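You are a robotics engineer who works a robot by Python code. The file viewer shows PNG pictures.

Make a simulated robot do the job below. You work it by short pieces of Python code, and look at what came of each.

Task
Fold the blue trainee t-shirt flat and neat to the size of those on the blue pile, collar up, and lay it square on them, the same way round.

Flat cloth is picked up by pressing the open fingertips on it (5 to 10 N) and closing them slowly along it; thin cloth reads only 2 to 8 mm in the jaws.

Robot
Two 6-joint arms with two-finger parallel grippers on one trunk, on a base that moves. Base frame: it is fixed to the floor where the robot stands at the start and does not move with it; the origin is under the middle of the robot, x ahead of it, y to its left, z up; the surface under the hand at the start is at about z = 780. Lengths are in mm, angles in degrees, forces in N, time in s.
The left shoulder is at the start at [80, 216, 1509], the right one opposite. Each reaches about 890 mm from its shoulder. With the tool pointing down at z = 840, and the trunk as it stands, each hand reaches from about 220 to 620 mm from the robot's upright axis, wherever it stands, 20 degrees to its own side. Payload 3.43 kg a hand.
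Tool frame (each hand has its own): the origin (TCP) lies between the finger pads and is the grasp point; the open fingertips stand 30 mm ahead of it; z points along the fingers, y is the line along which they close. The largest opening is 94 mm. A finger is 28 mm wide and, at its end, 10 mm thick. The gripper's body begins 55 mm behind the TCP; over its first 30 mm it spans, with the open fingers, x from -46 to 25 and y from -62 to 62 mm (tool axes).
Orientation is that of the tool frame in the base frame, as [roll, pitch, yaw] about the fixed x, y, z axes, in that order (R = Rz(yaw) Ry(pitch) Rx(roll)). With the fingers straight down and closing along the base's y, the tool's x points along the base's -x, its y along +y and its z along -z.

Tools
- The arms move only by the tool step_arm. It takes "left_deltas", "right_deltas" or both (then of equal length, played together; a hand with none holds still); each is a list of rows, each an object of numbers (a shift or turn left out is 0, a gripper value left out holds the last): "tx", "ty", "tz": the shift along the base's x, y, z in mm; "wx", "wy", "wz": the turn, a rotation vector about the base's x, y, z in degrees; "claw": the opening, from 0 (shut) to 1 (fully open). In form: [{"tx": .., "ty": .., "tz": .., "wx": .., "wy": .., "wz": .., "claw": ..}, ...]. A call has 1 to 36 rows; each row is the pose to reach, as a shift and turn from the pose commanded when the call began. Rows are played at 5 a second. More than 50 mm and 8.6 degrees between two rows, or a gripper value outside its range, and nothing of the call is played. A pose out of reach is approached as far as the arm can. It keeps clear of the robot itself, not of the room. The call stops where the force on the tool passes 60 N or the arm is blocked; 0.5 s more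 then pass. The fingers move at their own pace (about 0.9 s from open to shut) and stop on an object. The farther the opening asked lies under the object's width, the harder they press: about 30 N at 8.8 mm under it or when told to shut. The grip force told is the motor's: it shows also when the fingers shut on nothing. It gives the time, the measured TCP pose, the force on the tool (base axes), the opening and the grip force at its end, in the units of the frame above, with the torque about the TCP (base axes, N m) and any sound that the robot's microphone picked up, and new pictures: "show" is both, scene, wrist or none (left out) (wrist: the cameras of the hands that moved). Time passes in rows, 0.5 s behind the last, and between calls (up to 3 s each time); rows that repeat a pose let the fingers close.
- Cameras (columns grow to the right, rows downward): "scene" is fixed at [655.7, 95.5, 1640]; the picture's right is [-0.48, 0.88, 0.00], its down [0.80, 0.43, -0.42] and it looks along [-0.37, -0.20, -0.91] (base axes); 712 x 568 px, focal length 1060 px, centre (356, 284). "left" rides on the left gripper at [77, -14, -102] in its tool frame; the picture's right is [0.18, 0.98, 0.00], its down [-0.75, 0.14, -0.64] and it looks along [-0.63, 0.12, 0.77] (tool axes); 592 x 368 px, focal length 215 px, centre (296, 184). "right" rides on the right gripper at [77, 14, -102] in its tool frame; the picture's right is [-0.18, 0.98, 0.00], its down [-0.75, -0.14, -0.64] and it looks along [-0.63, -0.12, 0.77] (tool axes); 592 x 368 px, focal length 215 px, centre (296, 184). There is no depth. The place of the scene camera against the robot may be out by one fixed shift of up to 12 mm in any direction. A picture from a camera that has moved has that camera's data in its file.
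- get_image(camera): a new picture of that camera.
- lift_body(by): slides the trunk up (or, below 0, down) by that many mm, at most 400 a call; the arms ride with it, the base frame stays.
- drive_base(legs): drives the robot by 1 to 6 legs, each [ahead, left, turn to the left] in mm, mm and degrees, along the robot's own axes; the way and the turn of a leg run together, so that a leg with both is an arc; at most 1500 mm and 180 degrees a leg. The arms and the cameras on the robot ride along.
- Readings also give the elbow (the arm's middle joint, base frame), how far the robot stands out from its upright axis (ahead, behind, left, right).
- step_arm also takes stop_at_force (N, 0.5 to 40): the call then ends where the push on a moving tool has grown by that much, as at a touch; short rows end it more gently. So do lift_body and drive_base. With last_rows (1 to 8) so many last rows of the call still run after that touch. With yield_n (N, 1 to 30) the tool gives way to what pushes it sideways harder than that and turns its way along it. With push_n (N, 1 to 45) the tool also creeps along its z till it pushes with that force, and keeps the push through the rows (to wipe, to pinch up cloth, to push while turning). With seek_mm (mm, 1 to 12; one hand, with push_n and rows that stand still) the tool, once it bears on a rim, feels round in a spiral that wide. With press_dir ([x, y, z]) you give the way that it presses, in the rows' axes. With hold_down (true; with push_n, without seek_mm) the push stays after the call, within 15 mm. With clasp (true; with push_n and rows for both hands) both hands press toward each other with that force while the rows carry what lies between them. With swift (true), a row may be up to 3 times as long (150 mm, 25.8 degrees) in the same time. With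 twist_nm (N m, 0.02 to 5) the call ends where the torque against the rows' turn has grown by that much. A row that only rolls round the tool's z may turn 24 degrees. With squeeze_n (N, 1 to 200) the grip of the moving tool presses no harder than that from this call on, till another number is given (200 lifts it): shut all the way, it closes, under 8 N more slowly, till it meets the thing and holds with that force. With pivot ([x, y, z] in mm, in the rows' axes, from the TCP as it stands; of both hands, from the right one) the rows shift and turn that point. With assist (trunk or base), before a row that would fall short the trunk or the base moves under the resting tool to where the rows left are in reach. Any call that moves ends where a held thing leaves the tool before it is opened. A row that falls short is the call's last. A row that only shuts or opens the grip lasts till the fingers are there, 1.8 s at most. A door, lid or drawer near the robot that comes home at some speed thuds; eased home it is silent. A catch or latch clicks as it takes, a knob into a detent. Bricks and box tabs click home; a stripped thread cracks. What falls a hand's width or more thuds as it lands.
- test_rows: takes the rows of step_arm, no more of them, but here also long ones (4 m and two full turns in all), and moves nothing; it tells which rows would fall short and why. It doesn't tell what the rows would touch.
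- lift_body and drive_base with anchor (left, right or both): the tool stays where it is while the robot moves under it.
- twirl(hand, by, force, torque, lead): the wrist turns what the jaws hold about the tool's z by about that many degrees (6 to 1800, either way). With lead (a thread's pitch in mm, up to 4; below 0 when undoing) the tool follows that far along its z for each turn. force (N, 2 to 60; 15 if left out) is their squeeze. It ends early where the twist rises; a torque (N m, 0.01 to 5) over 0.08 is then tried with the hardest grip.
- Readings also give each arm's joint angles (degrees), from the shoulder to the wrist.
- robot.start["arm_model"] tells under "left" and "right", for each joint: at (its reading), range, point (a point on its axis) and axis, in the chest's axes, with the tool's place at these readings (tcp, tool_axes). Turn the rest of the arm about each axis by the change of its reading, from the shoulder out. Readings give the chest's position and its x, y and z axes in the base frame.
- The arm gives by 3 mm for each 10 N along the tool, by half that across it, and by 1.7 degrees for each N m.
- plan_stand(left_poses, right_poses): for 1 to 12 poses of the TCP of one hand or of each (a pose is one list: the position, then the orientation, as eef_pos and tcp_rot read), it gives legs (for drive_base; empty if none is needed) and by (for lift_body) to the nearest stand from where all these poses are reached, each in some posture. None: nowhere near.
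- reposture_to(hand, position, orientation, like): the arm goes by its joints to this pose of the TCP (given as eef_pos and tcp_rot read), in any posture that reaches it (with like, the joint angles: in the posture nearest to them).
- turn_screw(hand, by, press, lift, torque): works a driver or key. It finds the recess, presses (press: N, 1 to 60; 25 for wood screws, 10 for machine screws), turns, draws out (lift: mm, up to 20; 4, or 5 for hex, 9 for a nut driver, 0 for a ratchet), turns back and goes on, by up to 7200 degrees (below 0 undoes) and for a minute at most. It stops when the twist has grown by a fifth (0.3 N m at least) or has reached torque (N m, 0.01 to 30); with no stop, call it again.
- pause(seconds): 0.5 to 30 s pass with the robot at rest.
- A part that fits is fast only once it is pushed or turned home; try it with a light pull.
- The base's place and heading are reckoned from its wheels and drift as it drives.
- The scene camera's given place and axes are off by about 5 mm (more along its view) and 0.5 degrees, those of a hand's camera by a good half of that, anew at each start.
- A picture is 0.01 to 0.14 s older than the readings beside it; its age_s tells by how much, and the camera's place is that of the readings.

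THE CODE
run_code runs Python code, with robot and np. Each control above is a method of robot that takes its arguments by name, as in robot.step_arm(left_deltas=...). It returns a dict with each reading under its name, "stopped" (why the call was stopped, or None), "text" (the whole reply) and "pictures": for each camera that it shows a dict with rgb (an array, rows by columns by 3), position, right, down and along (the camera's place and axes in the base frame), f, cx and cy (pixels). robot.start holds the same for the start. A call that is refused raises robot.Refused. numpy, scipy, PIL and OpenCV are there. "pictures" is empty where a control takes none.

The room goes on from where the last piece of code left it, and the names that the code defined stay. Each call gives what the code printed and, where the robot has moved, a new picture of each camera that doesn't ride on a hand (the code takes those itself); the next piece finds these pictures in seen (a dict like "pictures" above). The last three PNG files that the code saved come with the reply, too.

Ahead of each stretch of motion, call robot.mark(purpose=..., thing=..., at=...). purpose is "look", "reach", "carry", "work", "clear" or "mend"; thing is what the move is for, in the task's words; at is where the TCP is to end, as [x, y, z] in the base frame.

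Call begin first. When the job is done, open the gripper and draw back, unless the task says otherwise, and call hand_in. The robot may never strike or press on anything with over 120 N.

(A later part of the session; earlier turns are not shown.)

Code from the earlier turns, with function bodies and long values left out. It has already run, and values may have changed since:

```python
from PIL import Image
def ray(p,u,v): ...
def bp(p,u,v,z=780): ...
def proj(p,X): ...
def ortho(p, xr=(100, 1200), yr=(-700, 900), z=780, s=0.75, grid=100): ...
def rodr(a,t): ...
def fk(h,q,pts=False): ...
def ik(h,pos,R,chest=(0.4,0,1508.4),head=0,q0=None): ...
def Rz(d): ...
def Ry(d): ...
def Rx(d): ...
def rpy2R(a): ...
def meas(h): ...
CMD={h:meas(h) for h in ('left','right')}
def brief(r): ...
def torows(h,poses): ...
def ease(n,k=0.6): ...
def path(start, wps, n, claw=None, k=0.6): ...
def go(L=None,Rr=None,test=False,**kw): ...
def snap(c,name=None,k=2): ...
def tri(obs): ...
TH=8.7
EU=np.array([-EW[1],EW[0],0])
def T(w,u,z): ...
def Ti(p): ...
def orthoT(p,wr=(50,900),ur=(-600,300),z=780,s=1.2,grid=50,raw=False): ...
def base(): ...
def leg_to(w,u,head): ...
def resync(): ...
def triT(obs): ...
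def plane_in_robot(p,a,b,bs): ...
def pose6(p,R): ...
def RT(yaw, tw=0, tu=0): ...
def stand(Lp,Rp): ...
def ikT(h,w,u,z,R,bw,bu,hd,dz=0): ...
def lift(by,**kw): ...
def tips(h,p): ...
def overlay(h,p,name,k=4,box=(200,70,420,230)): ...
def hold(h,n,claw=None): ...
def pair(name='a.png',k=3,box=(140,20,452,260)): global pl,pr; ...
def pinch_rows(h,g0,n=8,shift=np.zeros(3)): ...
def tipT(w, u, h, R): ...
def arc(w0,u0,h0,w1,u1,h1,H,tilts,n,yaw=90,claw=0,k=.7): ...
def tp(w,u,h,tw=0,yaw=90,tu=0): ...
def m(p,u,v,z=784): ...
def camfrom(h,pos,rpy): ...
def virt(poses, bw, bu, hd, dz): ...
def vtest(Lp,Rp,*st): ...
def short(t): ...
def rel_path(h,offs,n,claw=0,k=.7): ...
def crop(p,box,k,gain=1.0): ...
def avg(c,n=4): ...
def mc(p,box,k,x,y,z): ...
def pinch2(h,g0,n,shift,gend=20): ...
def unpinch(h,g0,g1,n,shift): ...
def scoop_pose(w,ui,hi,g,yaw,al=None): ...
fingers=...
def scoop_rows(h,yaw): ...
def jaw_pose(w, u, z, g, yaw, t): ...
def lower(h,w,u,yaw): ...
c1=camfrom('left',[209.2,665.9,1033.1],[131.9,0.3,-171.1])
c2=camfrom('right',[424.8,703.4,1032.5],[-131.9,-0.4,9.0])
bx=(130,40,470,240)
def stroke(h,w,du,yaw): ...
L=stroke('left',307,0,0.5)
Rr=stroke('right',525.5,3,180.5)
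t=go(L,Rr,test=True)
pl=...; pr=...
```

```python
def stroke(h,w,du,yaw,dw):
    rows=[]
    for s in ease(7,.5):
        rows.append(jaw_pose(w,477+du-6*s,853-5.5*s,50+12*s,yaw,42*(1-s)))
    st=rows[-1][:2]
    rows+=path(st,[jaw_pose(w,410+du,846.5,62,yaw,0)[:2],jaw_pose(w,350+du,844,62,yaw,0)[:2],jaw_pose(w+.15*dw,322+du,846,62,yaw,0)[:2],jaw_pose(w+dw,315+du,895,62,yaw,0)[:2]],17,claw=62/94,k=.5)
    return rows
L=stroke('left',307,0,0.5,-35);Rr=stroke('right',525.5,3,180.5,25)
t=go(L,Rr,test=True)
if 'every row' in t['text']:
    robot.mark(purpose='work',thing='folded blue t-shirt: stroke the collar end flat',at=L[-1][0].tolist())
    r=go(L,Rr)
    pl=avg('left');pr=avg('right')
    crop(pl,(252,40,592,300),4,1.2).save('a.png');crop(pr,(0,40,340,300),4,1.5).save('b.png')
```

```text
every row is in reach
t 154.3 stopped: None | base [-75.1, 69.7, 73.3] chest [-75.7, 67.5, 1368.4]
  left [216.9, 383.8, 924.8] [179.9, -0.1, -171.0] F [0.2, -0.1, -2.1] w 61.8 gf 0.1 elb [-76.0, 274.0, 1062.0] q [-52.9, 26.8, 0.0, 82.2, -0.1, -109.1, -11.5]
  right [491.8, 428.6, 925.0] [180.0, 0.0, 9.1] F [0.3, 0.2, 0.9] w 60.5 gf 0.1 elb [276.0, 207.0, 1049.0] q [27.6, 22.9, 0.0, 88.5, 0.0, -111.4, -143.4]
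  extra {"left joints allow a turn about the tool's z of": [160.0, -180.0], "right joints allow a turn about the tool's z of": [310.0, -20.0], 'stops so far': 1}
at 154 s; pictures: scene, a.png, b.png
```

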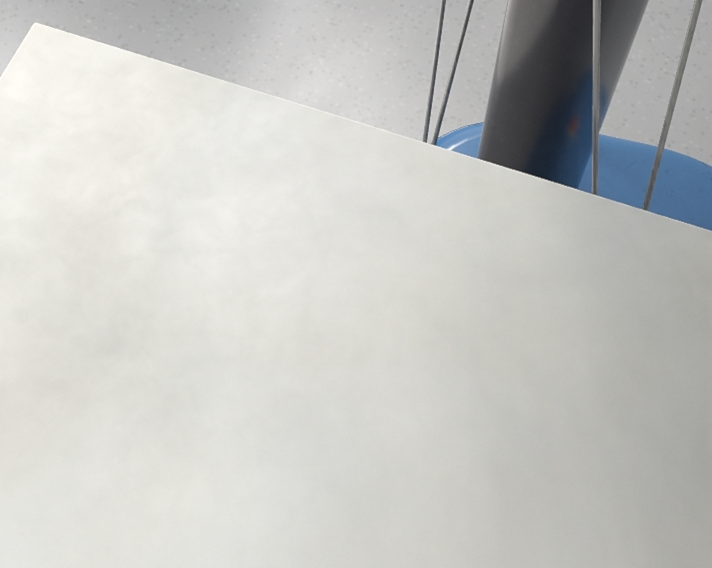

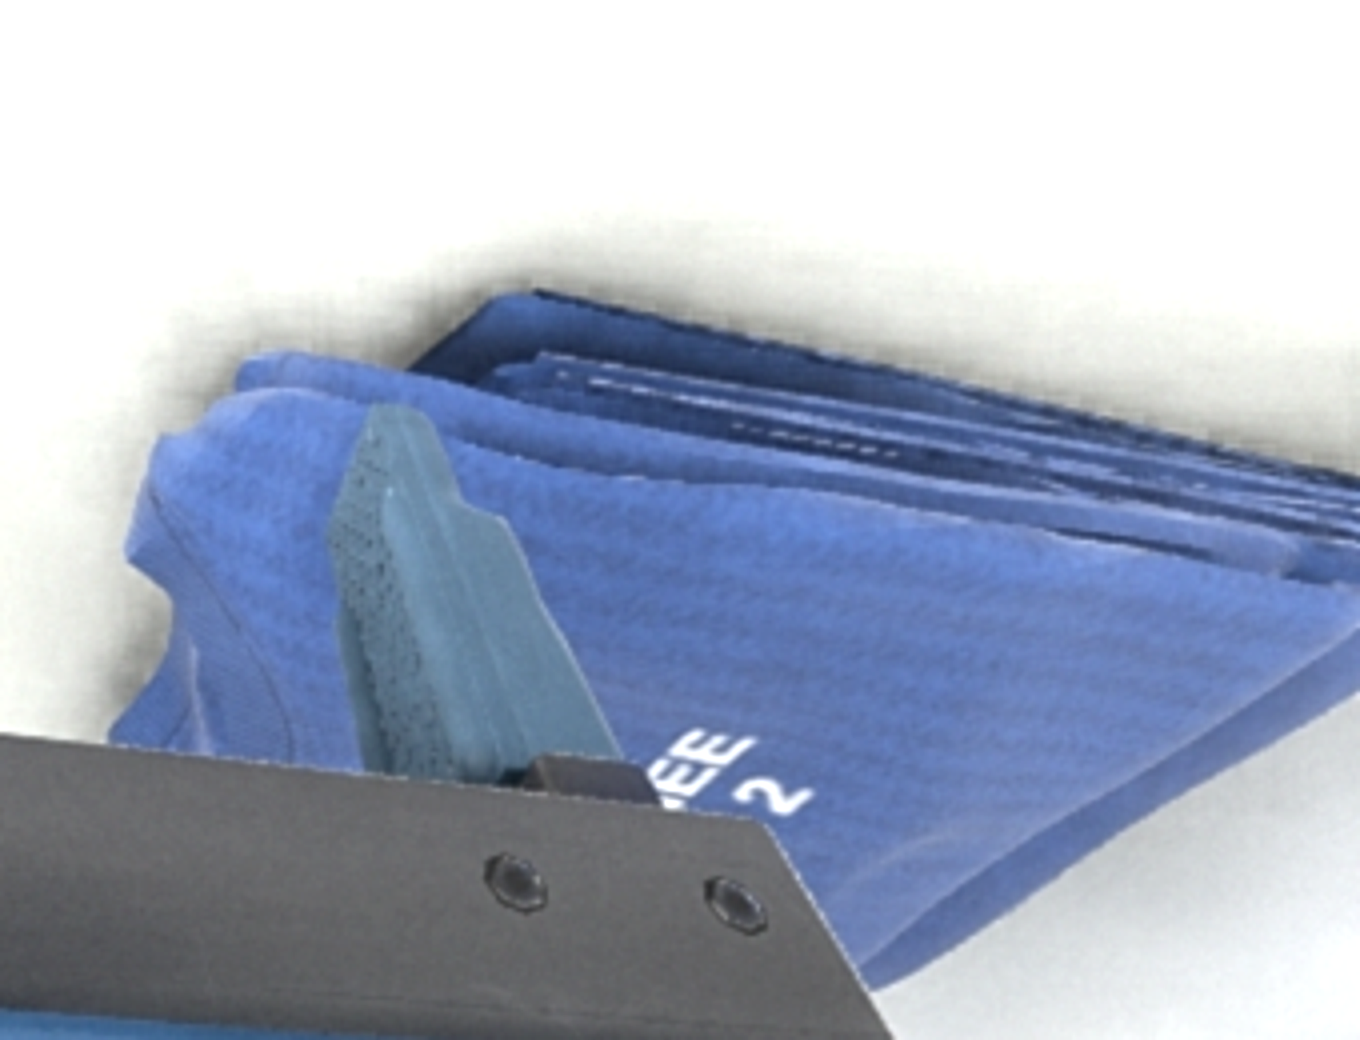

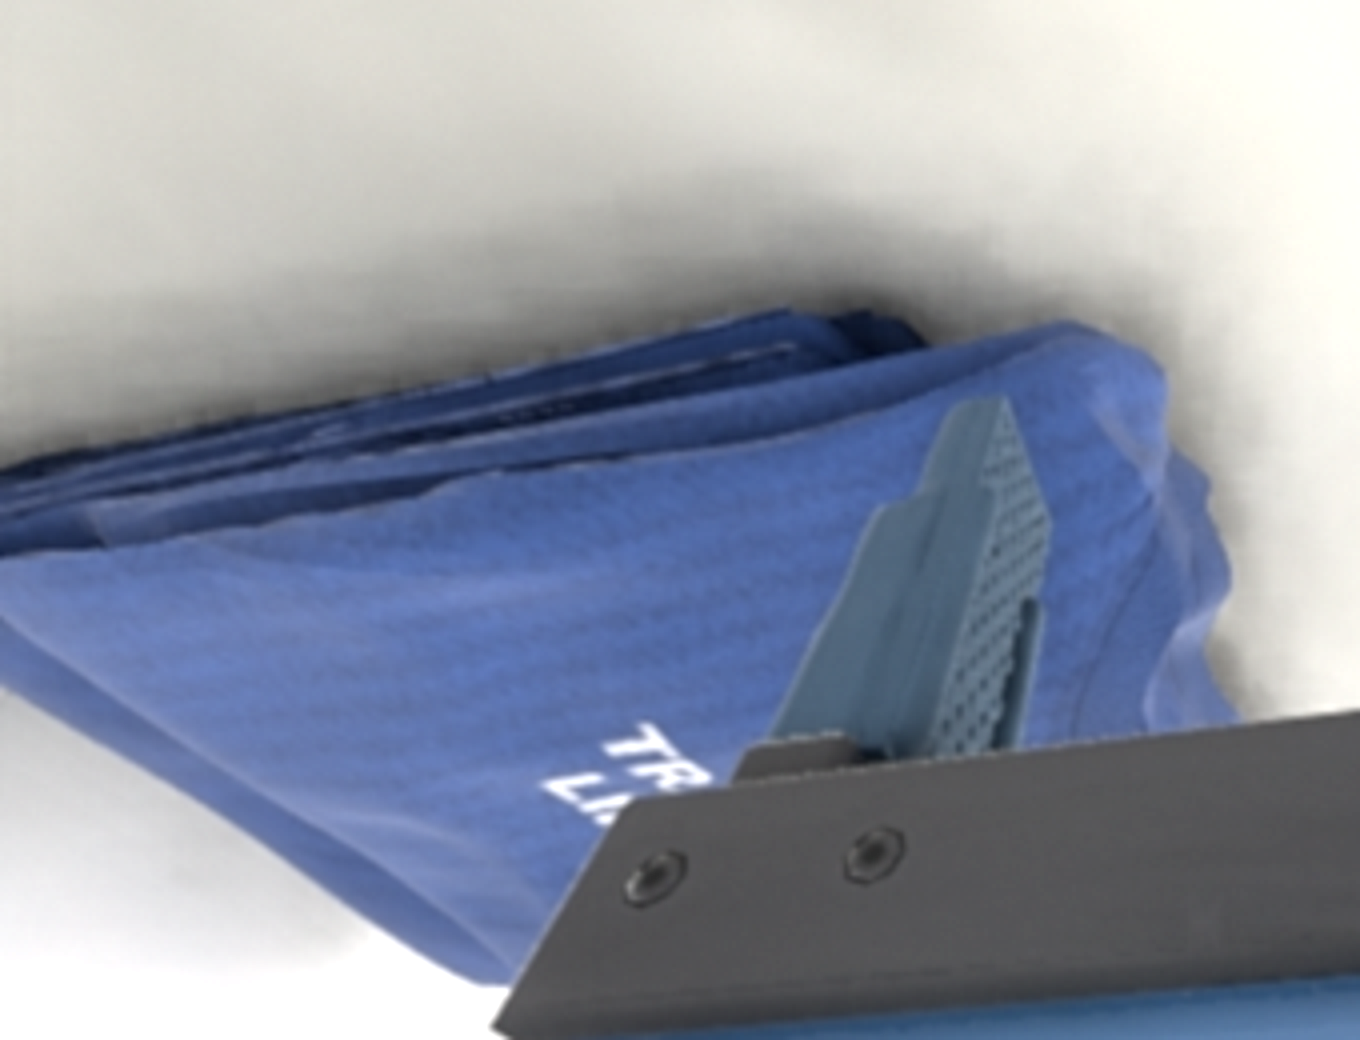

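```python
bl=(252,40,592,300);br=(0,40,340,300)
print('L hem corner',[mc(pl,bl,4,240,365,z) for z in (835,845)],'neck',[mc(pl,bl,4,124,550,z) for z in (835,845)],'pile 2nd corner',mc(pl,bl,4,540,354,812))
print('R hem corner',[mc(pr,br,4,1070,322,z) for z in (835,845)],'neck',[mc(pr,br,4,1230,590,z) for z in (835,845)])
PL7,PR7=pl,pr
L=path(CMD['left'],[tp(275,420,215,0,0.5,22),tp(290,545,300,0,0.5,32)],13,claw=1)
Rr=path(CMD['right'],[tp(548,420,215,0,180.5,22),tp(540,545,300,0,180.5,32)],13,claw=1)
t=go(L,Rr,test=True)
if 'every row' in t['text']:
    robot.mark(purpose='look',thing='folded blue t-shirt on the blue pile',at=L[-1][0].tolist())
    r=go(L,Rr)
    pl=avg('left');pr=avg('right')
    crop(pl,(0,0,440,260),3,1.1).save('a.png');crop(pr,(152,0,592,260),3,1.4).save('b.png')
    a=orthoT(pl,wr=(220,620),ur=(330,810),z=850,s=1.9,grid=50);b=orthoT(pr,wr=(220,620),ur=(330,810),z=850,s=1.9,grid=50)
    im=Image.new('RGB',(1824,760));im.paste(a,(0,0));im.paste(b,(912,0));im.save('c.png')
```

```text
L hem corner [array([284.9, 363.7, 835. ]), array([280.2, 362. , 845. ])] neck [array([346.1, 344.7, 835. ]), array([338.3, 343.9, 845. ])] pile 2nd corner [277.4 445.9 812. ]
R hem corner [array([551. , 375.5, 835. ]), array([555. , 373.3, 845. ])] neck [array([462.1, 350.7, 835. ]), array([470.8, 349.8, 845. ])]
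left hand would fall short: row 6, 7, 8 (row 6: joint 5 at its end (1 is at the shoulder); short by 26.0 mm and 5.0 degrees; another posture of the arm reaches the last pose; with assist the robot looks for a place from which the rows are in reach)
at 154 s; pictures: scene
```

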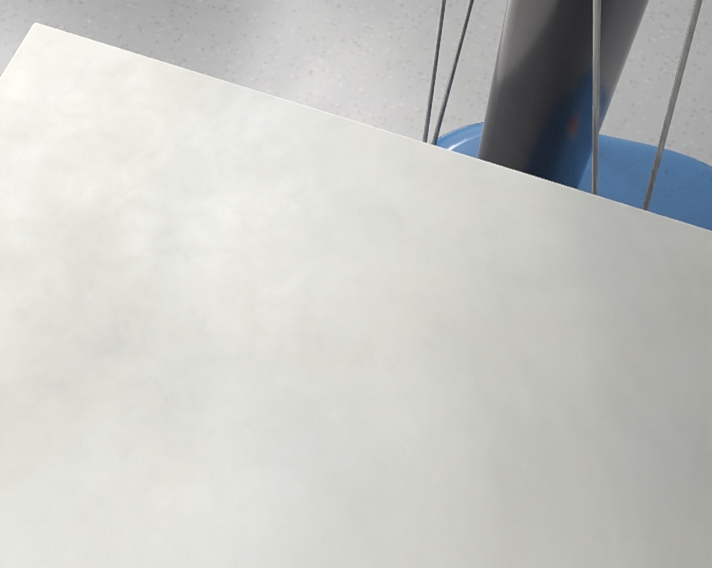

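```python
for z in (845,855,865):
    print(z,'L band inner',mc(pl,bl,4,1355,632,z),mc(pl,bl,4,865,972,z),'outer',mc(pl,bl,4,1358,692,z),mc(pl,bl,4,880,990,z),'inner fold',mc(pl,bl,4,1295,550,z),'| R band inner',mc(pr,br,4,5,618,z),mc(pr,br,4,505,975,z),'outer',mc(pr,br,4,2,686,z),mc(pr,br,4,470,983,z),'inner fold',mc(pr,br,4,95,515,z))
print('text E top L',[mc(pl,bl,4,690,735,z) for z in (845,852)],'T R',[mc(pr,br,4,655,728,z) for z in (845,852)])
a=orthoT(pl,wr=(220,620),ur=(300,780),z=850,s=1.9,grid=50);b=orthoT(pr,wr=(220,620),ur=(300,780),z=850,s=1.9,grid=50)
im=Image.new('RGB',(1824,760));im.paste(a,(0,0));im.paste(b,(912,0));im.save('c.png')
```

```text
845 L band inner [301.4 702.2 845. ] [514.4 706.9 845. ] outer [322.3 730.3 845. ] [528.8 726.  845. ] inner fold [279.5 654.1 845. ] | R band inner [523.7 698.8 845. ] [301.3 706.6 845. ] outer [500.2 729.7 845. ] [297.2 727.7 845. ] inner fold [549.7 637.5 845. ]
855 L band inner [295.6 681.7 855. ] [496.9 686.2 855. ] outer [315.3 708.2 855. ] [510.4 704.2 855. ] inner fold [274.9 636.3 855. ] | R band inner [529.5 678.8 855. ] [319.3 686.1 855. ] outer [507.3 708.  855. ] [315.4 706.1 855. ] inner fold [554.  620.8 855. ]
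865 L band inner [289.8 661.2 865. ] [479.4 665.4 865. ] outer [308.4 686.2 865. ] [492.1 682.4 865. ] inner fold [270.3 618.4 865. ] | R band inner [535.2 658.8 865. ] [337.2 665.7 865. ] outer [514.3 686.3 865. ] [333.6 684.5 865. ] inner fold [558.3 604.2 865. ]
text E top L [array([379.8, 536.9, 845. ]), array([372.7, 528.9, 852. ])] T R [array([445.6, 542.3, 845. ]), array([452.6, 534.3, 852. ])]
at 154 s; pictures: c.png
```

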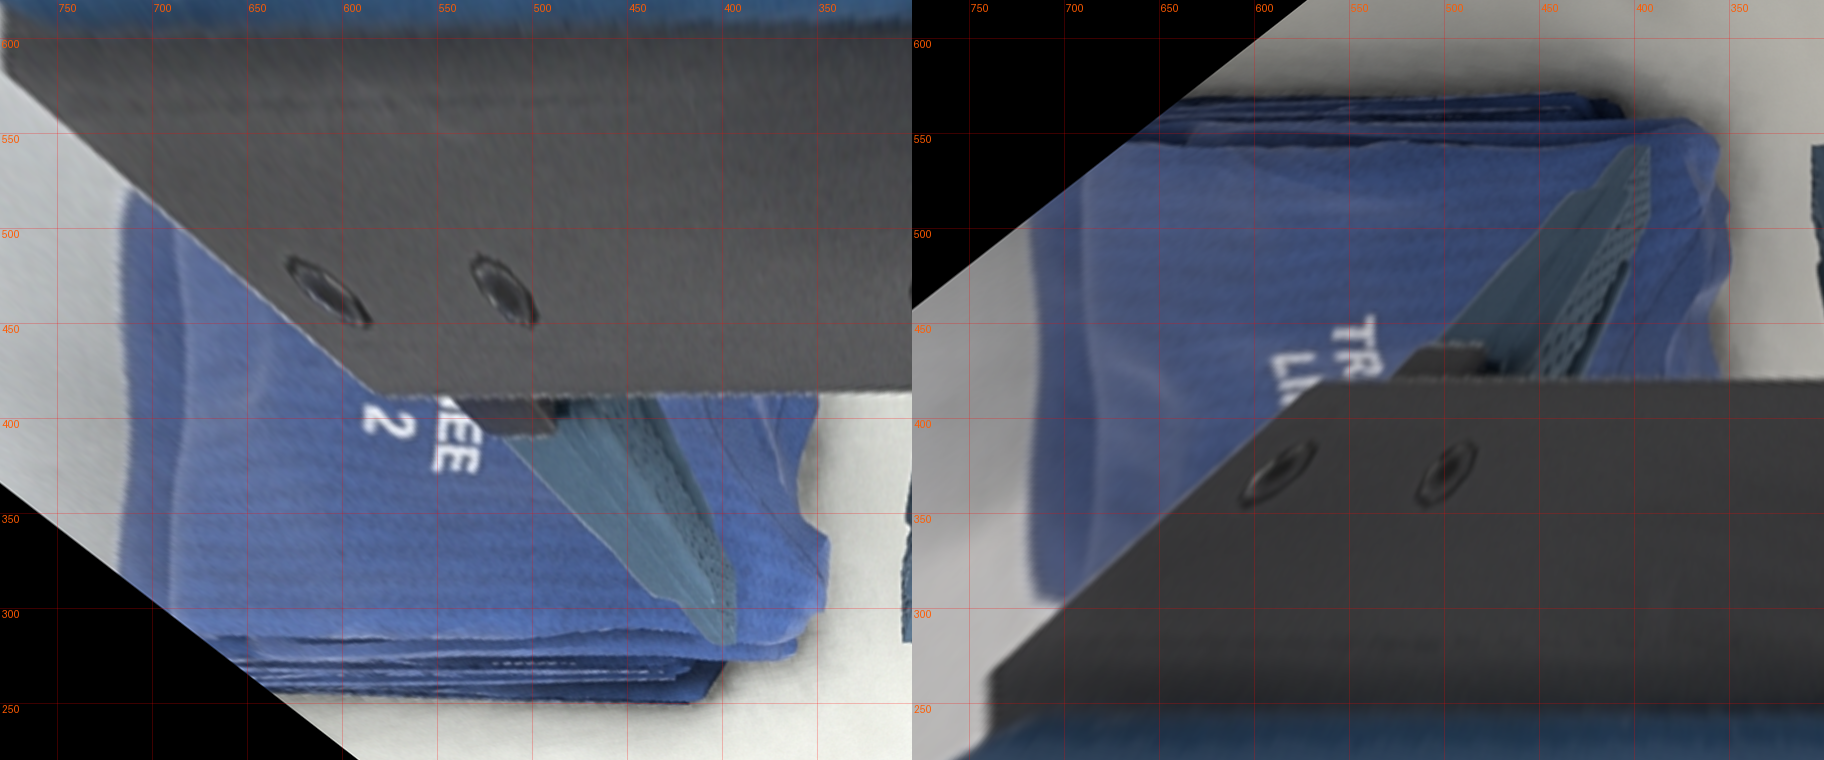

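```python
def tz(w,u,z,yaw,t): return tp(w,u,z-782.5,0,yaw,t)
for bu_,hd_ in [(-120,64.6),(-170,64.6),(-140,55)]:
    seq=[(250,890,25),(300,860,55),(315,845,80),(385,845,80),(450,851,80),(390,851,80)]
    print(bu_,hd_,short(vtest([tz(308,u,z,0.5,t) for u,z,t in seq],[tz(524,u,z,180.5,t) for u,z,t in seq],-64,bu_,hd_,-140)))
    for u,z,t in seq[2:5]:
        a,b=tz(308,u,z,0.5,t),tz(524,u,z,180.5,t)
        print('   ',ikT('left',*Ti(a[0]),a[1],-64,bu_,hd_,-140),ikT('right',*Ti(b[0]),b[1],-64,bu_,hd_,-140))
```

```text
-120 64.6 left hand would fall short: row 5, 6, 7, 8, 9 (row 5: the arm would meet the robot's body; short by 11.0 mm and 6.0 degrees | right hand would fall short: row 6, 7, 8, 9 (row 6: joint 6 at its end (1 is at the shoulder); short by 17.0 mm and 14.0 degrees
    ([-60, 42, 0, 12, -84, -75, 35], 25) ([33, 17, 0, 53, -89, 57, -19], 0)
    ([-52, 43, 0, 12, -88, -68, 34], 31) ([25, 27, 0, 36, -80, 51, -27], 0)
    ([-45, 44, 0, 12, -91, -61, 32], 38) ([19, 41, 0, 12, -69, 46, -41], 10)
-170 64.6 left hand would fall short: row 6, 7, 8, 9 (row 6: the arm is stretched; short by 17.0 mm and 14.0 degrees | right hand would fall short: row 6, 7, 8, 9 (row 6: joint 6 at its end (1 is at the shoulder); short by 17.0 mm and 14.0 degrees
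    ([-54, 42, 0, 12, -87, -70, 34], 29) ([27, 23, 0, 42, -84, 52, -24], 0)
    ([-47, 43, 0, 12, -91, -62, 33], 38) ([21, 40, 0, 12, -69, 48, -42], 7)
    ([-40, 45, 0, 12, -93, -55, 31], 49) ([15, 43, 0, 12, -67, 39, -39], 32)
-140 55 left hand would fall short: row 6, 7, 8, 9 (row 6: the arm is stretched; short by 6.0 mm and 5.0 degrees | right hand would fall short: row 6, 7, 8, 9 (row 6: joint 6 at its end (1 is at the shoulder); short by 18.0 mm and 14.0 degrees
    ([-51, 40, 0, 12, -84, -79, 37], 10) ([17, 26, 0, 37, -82, 52, -26], 0)
    ([-43, 41, 0, 12, -89, -71, 36], 15) ([11, 41, 0, 12, -69, 47, -41], 13)
    ([-36, 42, 0, 12, -92, -64, 34], 21) ([5, 44, 0, 12, -68, 37, -38], 39)
at 154 s; pictures: scene
```

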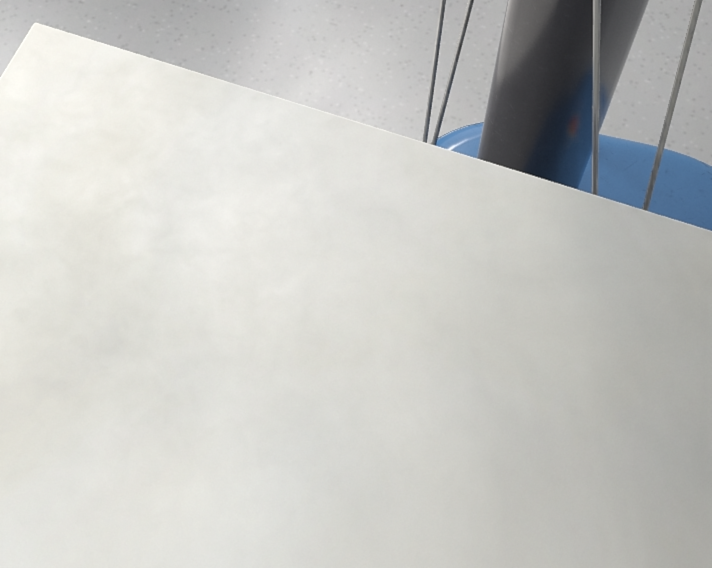

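```python
def ikc(h,pose,bw,bu,hd,dz,q0):
    q,e=ik(h,pose[0],pose[1],chest=T(bw,bu,1508.4+dz),head=TH+hd,q0=q0)
    J=fk(h,q,True)[2]; elb=Rz(TH+hd)@J[3]+T(bw,bu,1508.4+dz)
    return q.round().astype(int).tolist(),round(float(e)),Ti(elb).round().tolist()
for bu_,dz_ in [(-140,-220),(-140,-280),(-200,-280)]:
  for t in (70,78):
    print(bu_,dz_,t)
    for u,z in [(315,845),(450,851)]:
        print('   ',ikc('left',tz(308,u,z,0.5,t),-64,bu_,64.6,dz_,[-55,35,0,50,-75,-75,15]),ikc('right',tz(524,u,z,180.5,t),-64,bu_,64.6,dz_,[27,20,0,70,65,-55,-160]))
    seq=[(260,900,35),(300,860,58),(315,845,t),(385,845,t),(450,851,t),(390,851,t)]
    print('   ',short(vtest([tz(308,u,z,0.5,t) for u,z,t in seq],[tz(524,u,z,180.5,t) for u,z,t in seq],-64,bu_,64.6,dz_)))
```

```text
-140 -220 70
    ([-57, 33, 0, 50, -71, -80, 5], 0, [1.0, 54.0, 1004.0]) ([29, 14, 0, 80, 64, -58, -164], 0, [264.0, -90.0, 945.0])
    ([-44, 43, 0, 33, -74, -66, 8], 0, [30.0, 122.0, 1047.0]) ([17, 31, 0, 54, 66, -44, -166], 0, [312.0, -1.0, 996.0])
    every row is in reach
-140 -220 78
    ([-58, 35, 0, 39, -80, -81, 15], 0, [14.0, 52.0, 1015.0]) ([30, 13, 0, 76, 75, -56, -172], 6, [261.0, -94.0, 944.0])
    ([-44, 50, 0, 12, -88, -66, 26], 3, [57.0, 128.0, 1083.0]) ([17, 29, 0, 55, 75, -42, -172], 14, [305.0, -8.0, 989.0])
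    left hand would fall short: row 6, 8 (row 6: the arm would meet the robot's body; short by 18.0 mm and 14.0 degrees | right hand would fall short: row 7, 8, 9 (row 7: joint 6 at its end (1 is at the shoulder); short by 59.0 mm and 1.0 degrees
-140 -280 70
    ([-57, 31, 0, 64, -69, -85, -6], 0, [-9.0, 53.0, 936.0]) ([29, 14, 0, 90, 59, -63, -153], 0, [265.0, -89.0, 886.0])
    ([-44, 38, 0, 52, -69, -70, -7], 0, [11.0, 115.0, 966.0]) ([17, 29, 0, 67, 57, -50, -152], 0, [307.0, -6.0, 931.0])
    every row is in reach
-140 -280 78
    ([-58, 31, 0, 58, -78, -83, 0], 0, [-7.0, 49.0, 938.0]) ([30, 13, 0, 86, 70, -59, -163], 0, [260.0, -95.0, 883.0])
    ([-44, 39, 0, 46, -79, -69, 2], 0, [15.0, 112.0, 969.0]) ([18, 28, 0, 63, 71, -45, -166], 0, [306.0, -12.0, 927.0])
    left hand would fall short: row 6 (row 6: the arm would meet the robot's body; short by 18.0 mm and 14.0 degrees
-200 -280 70
    ([-51, 33, 0, 60, -69, -78, -7], 0, [-2.0, 19.0, 945.0]) ([23, 20, 0, 81, 57, -57, -152], 0, [284.0, -116.0, 901.0])
    ([-38, 45, 0, 40, -70, -63, -4], 0, [28.0, 90.0, 998.0]) ([13, 39, 0, 50, 60, -42, -158], 0, [326.0, -19.0, 972.0])
    every row is in reach
-200 -280 78
    ([-52, 34, 0, 54, -78, -77, 1], 0, [0.0, 15.0, 947.0]) ([24, 19, 0, 77, 70, -53, -163], 0, [281.0, -122.0, 898.0])
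    ([-39, 47, 0, 30, -83, -63, 9], 0, [37.0, 90.0, 1008.0]) ([14, 38, 0, 47, 76, -39, -172], 4, [325.0, -24.0, 967.0])
    right hand would fall short: row 8 (row 8: joint 6 at its end (1 is at the shoulder); short by 12.0 mm and 0.0 degrees
at 154 s; pictures: scene
```

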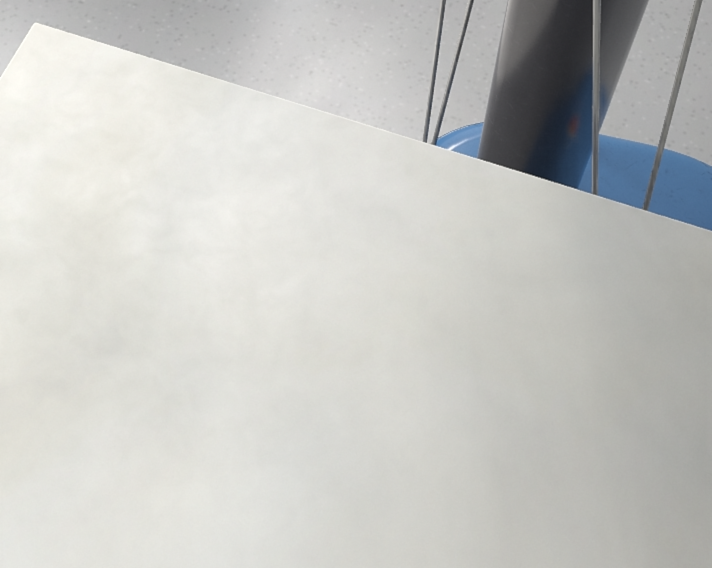

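```python
robot.mark(purpose='mend',thing='folded blue t-shirt: take its overhanging collar end',at=tz(308,385,845,0.5,73)[0].tolist())
r=robot.drive_base(legs=[leg_to(-66,-170,base()[2])]); brief(r); resync()
print('base',Ti([*base()[:2],0]),base()[2]-TH)
L=path(CMD['left'],[tz(290,215,922,0.5,38),tz(308,295,968,0.5,73)],13,claw=0.75)
Rr=path(CMD['right'],[tz(537,215,922,180.5,38),tz(524,295,968,180.5,73)],13,claw=0.75)
t=go(L,Rr,test=True)
if 'every row' in t['text']:
    r=go(L,Rr)
    PL8=avg('left');PR8=avg('right')
    lift(-120)
    pl=avg('left');pr=avg('right')
    crop(pl,(130,0,470,240),4,1.2).save('a.png');crop(pr,(130,0,470,240),4,1.5).save('b.png')
    im=Image.new('RGB',(1800,780));im.paste(crop(PL8,(100,0,400,260),3,1.2),(0,0));im.paste(crop(PR8,(192,0,492,260),3,1.5),(900,0));im.save('c.png')
    print(fingers('left'),fingers('right'))
```

```text
t 156.9 stopped: None | base [-45.7, -182.5, 73.5] chest [-42.7, -181.7, 1368.5]
  left [250.3, 134.4, 924.8] [179.9, -0.1, -171.1] F [0.8, -0.7, -1.3] w 61.8 gf 0.1 elb [-42.0, 25.0, 1062.0] q [-52.9, 26.8, 0.0, 82.2, -0.1, -109.1, -11.5]
  right [525.3, 178.8, 924.6] [180.0, 0.0, 9.0] F [0.5, -0.1, 0.2] w 60.5 gf 0.0 elb [309.0, -42.0, 1049.0] q [27.6, 22.9, 0.0, 88.4, 0.0, -111.3, -143.3]
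  extra {'stops so far': 1}
base [ -72.8 -173.5    0. ] 64.8
every row is in reach
t 160.0 stopped: None | base [-45.7, -182.3, 73.5] chest [-42.9, -181.2, 1368.5]
  left [264.5, 310.4, 976.8] [107.1, 0.4, -171.3] F [-2.5, 2.0, -0.9] w 70.8 gf 0.1 elb [-9.0, 24.0, 1084.0] q [-56.2, 32.8, 0.0, 55.5, -73.0, -81.4, -0.4]
  right [477.2, 343.4, 976.6] [-107.1, -0.6, 8.9] F [3.3, -1.6, 4.0] w 70.4 gf 0.0 elb [279.0, -75.0, 1029.0] q [28.5, 15.2, 0.0, 83.0, 64.4, -59.0, -159.6]
  extra {"left joints allow a turn about the tool's z of": [170.0, -170.0], "right joints allow a turn about the tool's z of": [330.0, -10.0], 'stops so far': 1}
t 162.0 stopped: None | base [-45.7, -182.3, 73.5] chest [-42.9, -181.6, 1248.8]
  left [264.3, 310.1, 857.4] [107.2, 0.4, -171.3] F [-2.2, 0.9, -0.2] w 70.8 gf 0.2 elb [-9.0, 24.0, 964.0] q [-56.2, 32.7, 0.0, 55.6, -72.9, -81.4, -0.5]
  right [477.8, 342.6, 857.2] [-107.1, -0.6, 8.9] F [2.1, -0.9, 5.0] w 70.4 gf 0.1 elb [280.0, -75.0, 909.0] q [28.6, 15.2, 0.0, 83.0, 64.4, -59.2, -159.7]
  extra {'stops so far': 1}
(array([308.5, 284.7, 814.7]), array([307.9, 307.8, 889. ])) (array([524.5, 284.7, 814.7]), array([523.7, 307.5, 888.7]))
at 162 s; pictures: scene, a.png, b.png, c.png
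```

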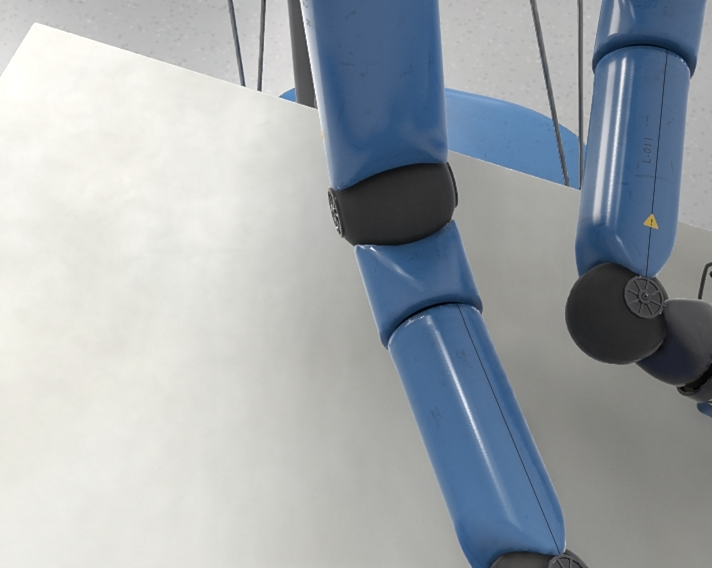

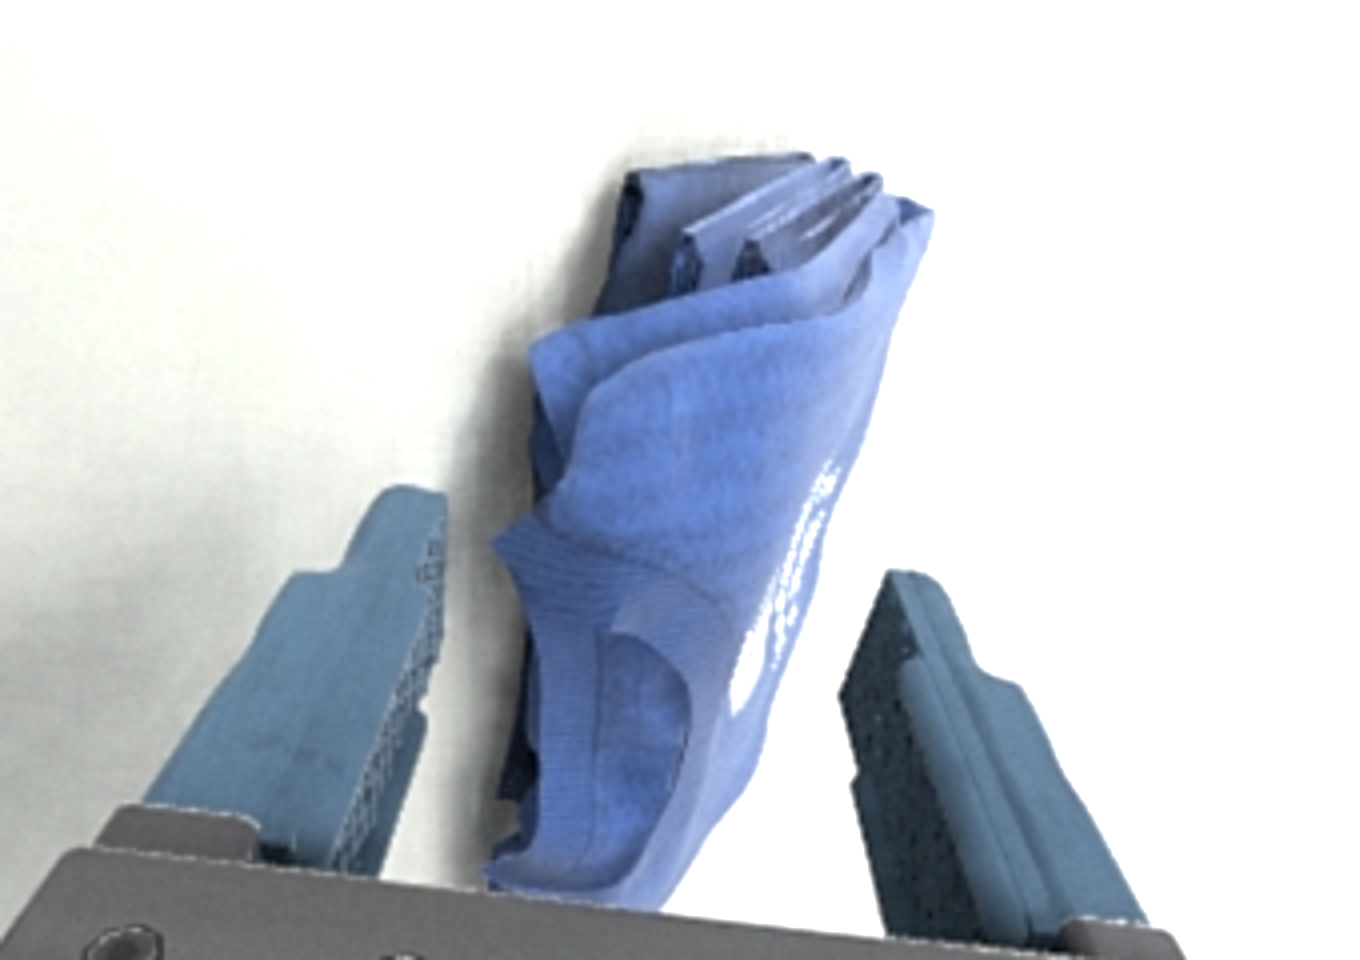

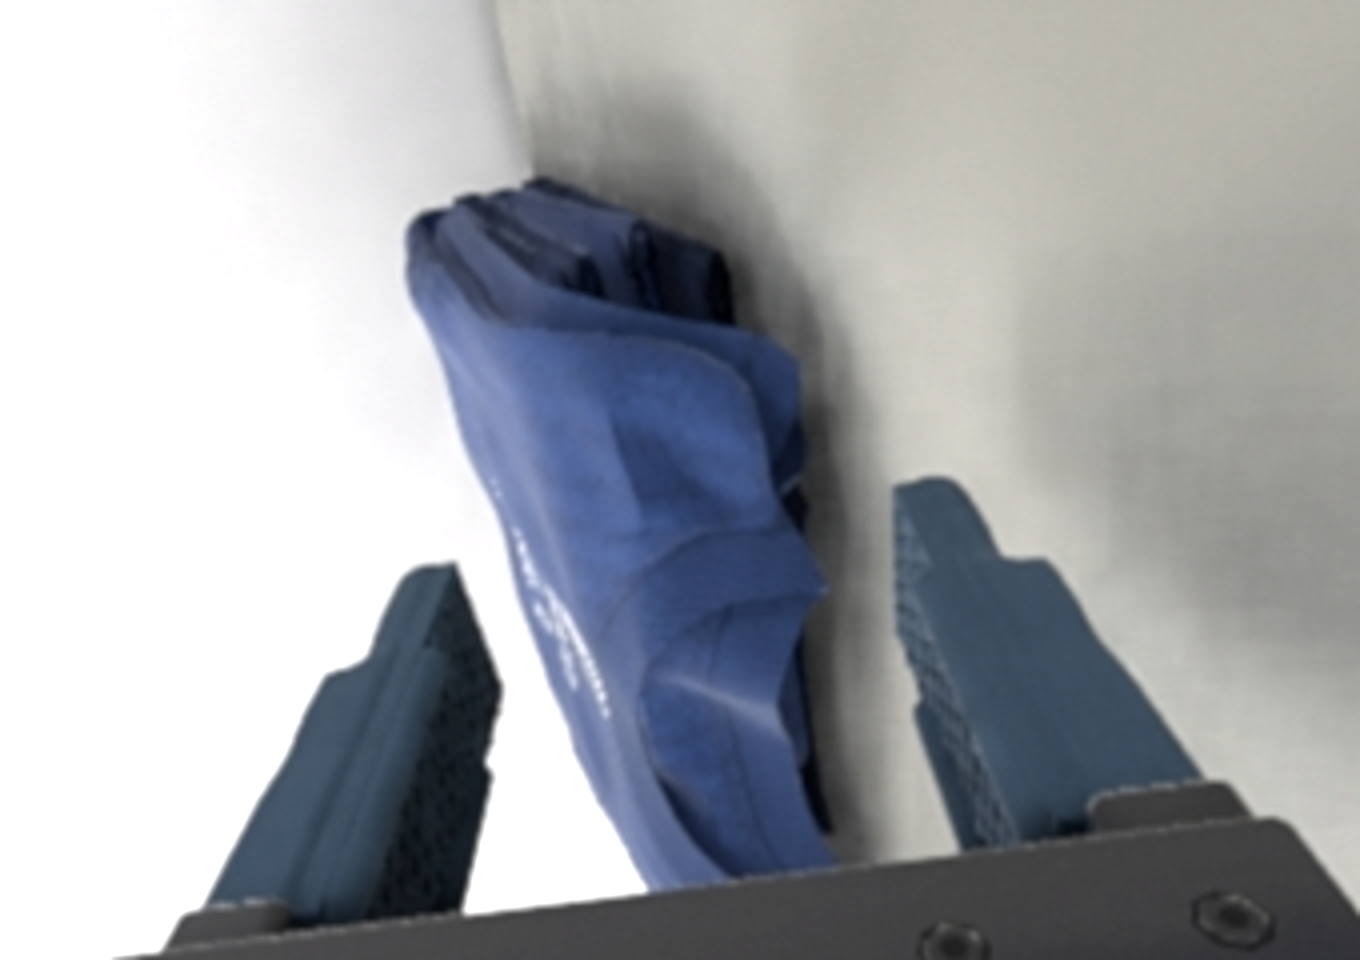

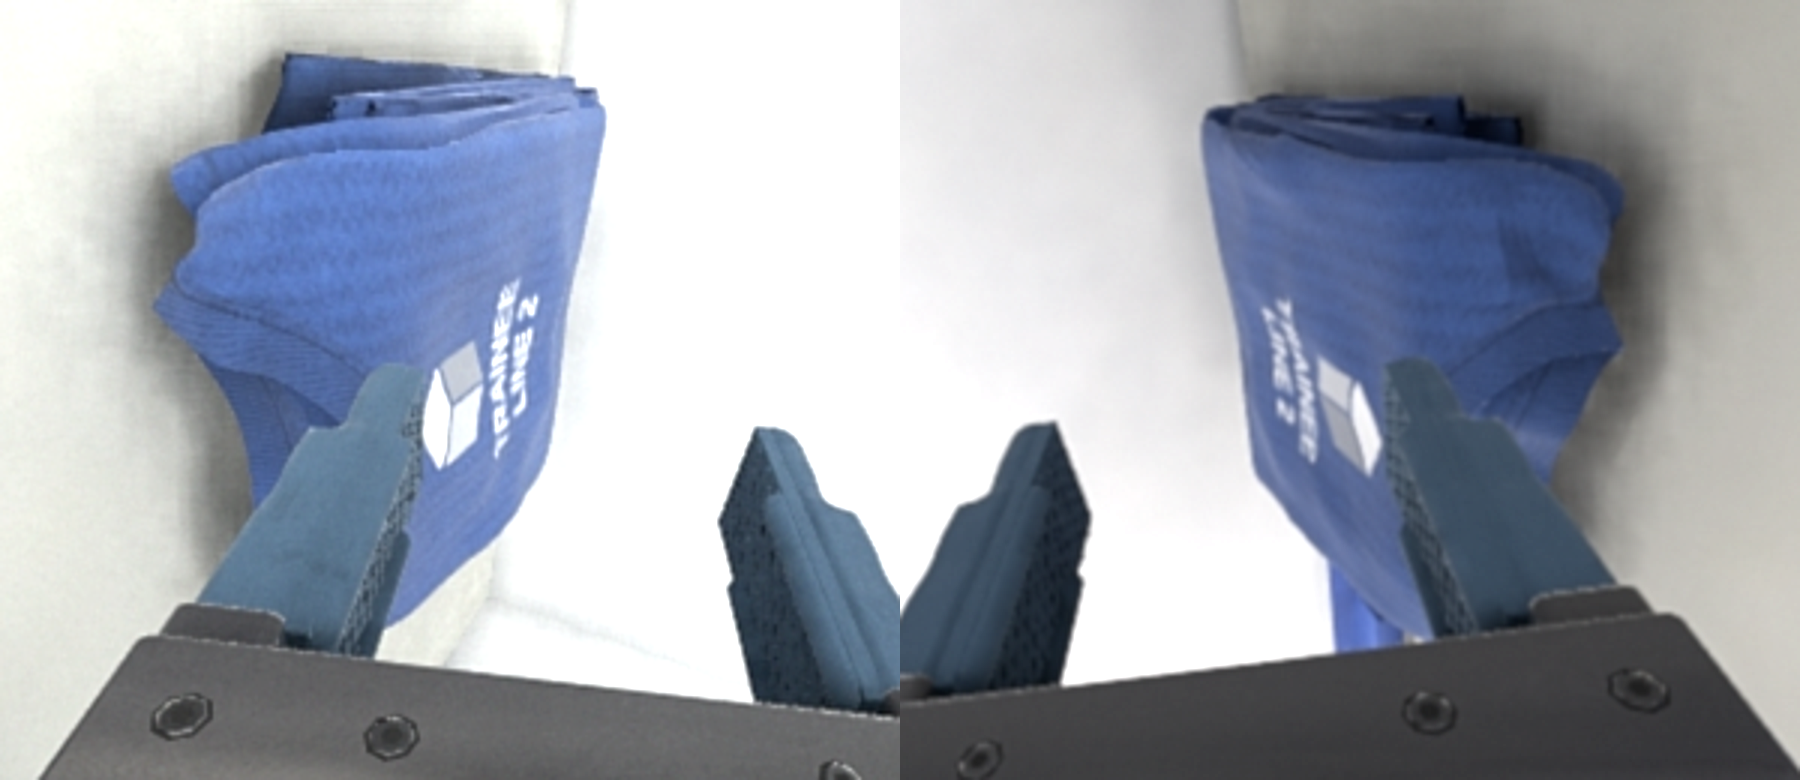

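```python
pl=avg('left');pr=avg('right')
a=crop(pl,(130,0,470,240),4,1.2); a.save('a.png')
b=crop(pr,(130,0,470,240),4,1.2); b.save('b.png')
im=Image.new('RGB',(1800,780)); im.paste(crop(PL8,(100,0,400,260),3),(0,0)); im.paste(crop(PR8,(192,0,492,260),3),(900,0)); im.save('c.png')
def P(p,box,k,x,y): return (p,box[0]+x/k,box[1]+y/k)
B0=(130,0);BL=(100,0);BR=(192,0)
def tt(*o):
    X,e=tri(o); return Ti(X),e
print('L hem',tt(P(pl,B0,4,530,350),P(PL8,BL,3,172,175)))
print('L neck',tt(P(pl,B0,4,492,542),P(PL8,BL,3,153,303)))
print('R hem',tt(P(pr,B0,4,800,360),P(PR8,BR,3,722,185)))
print('R neck',tt(P(pr,B0,4,828,592),P(PR8,BR,3,722,347)))
for p in (pl,pr,PL8,PR8): print(Ti(p['position']),np.round(p['along'],2))
print(fingers('left'),fingers('right'))
```

```text
L hem (array([301.8, 371.4, 787.6]), [1.4, 1.4])
L neck (array([340.4, 346.7, 792.3]), [0.2, 0.2])
R hem (array([529.3, 376.2, 785.9]), [0.6, 0.6])
R neck (array([476.8, 353. , 792.7]), [0.9, 0.9])
[231.4 164.3 873.1] [ 0.51  0.85 -0.11]
[601.5 164.3 874.4] [-0.74  0.66 -0.12]
[231.6 164.4 992.5] [ 0.51  0.85 -0.11]
[601.  165.2 993.9] [-0.74  0.66 -0.12]
(array([308.5, 284.7, 814.7]), array([307.9, 307.8, 889. ])) (array([524.5, 284.7, 814.7]), array([523.7, 307.5, 888.7]))
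at 162 s; pictures: a.png, b.png, c.png
```

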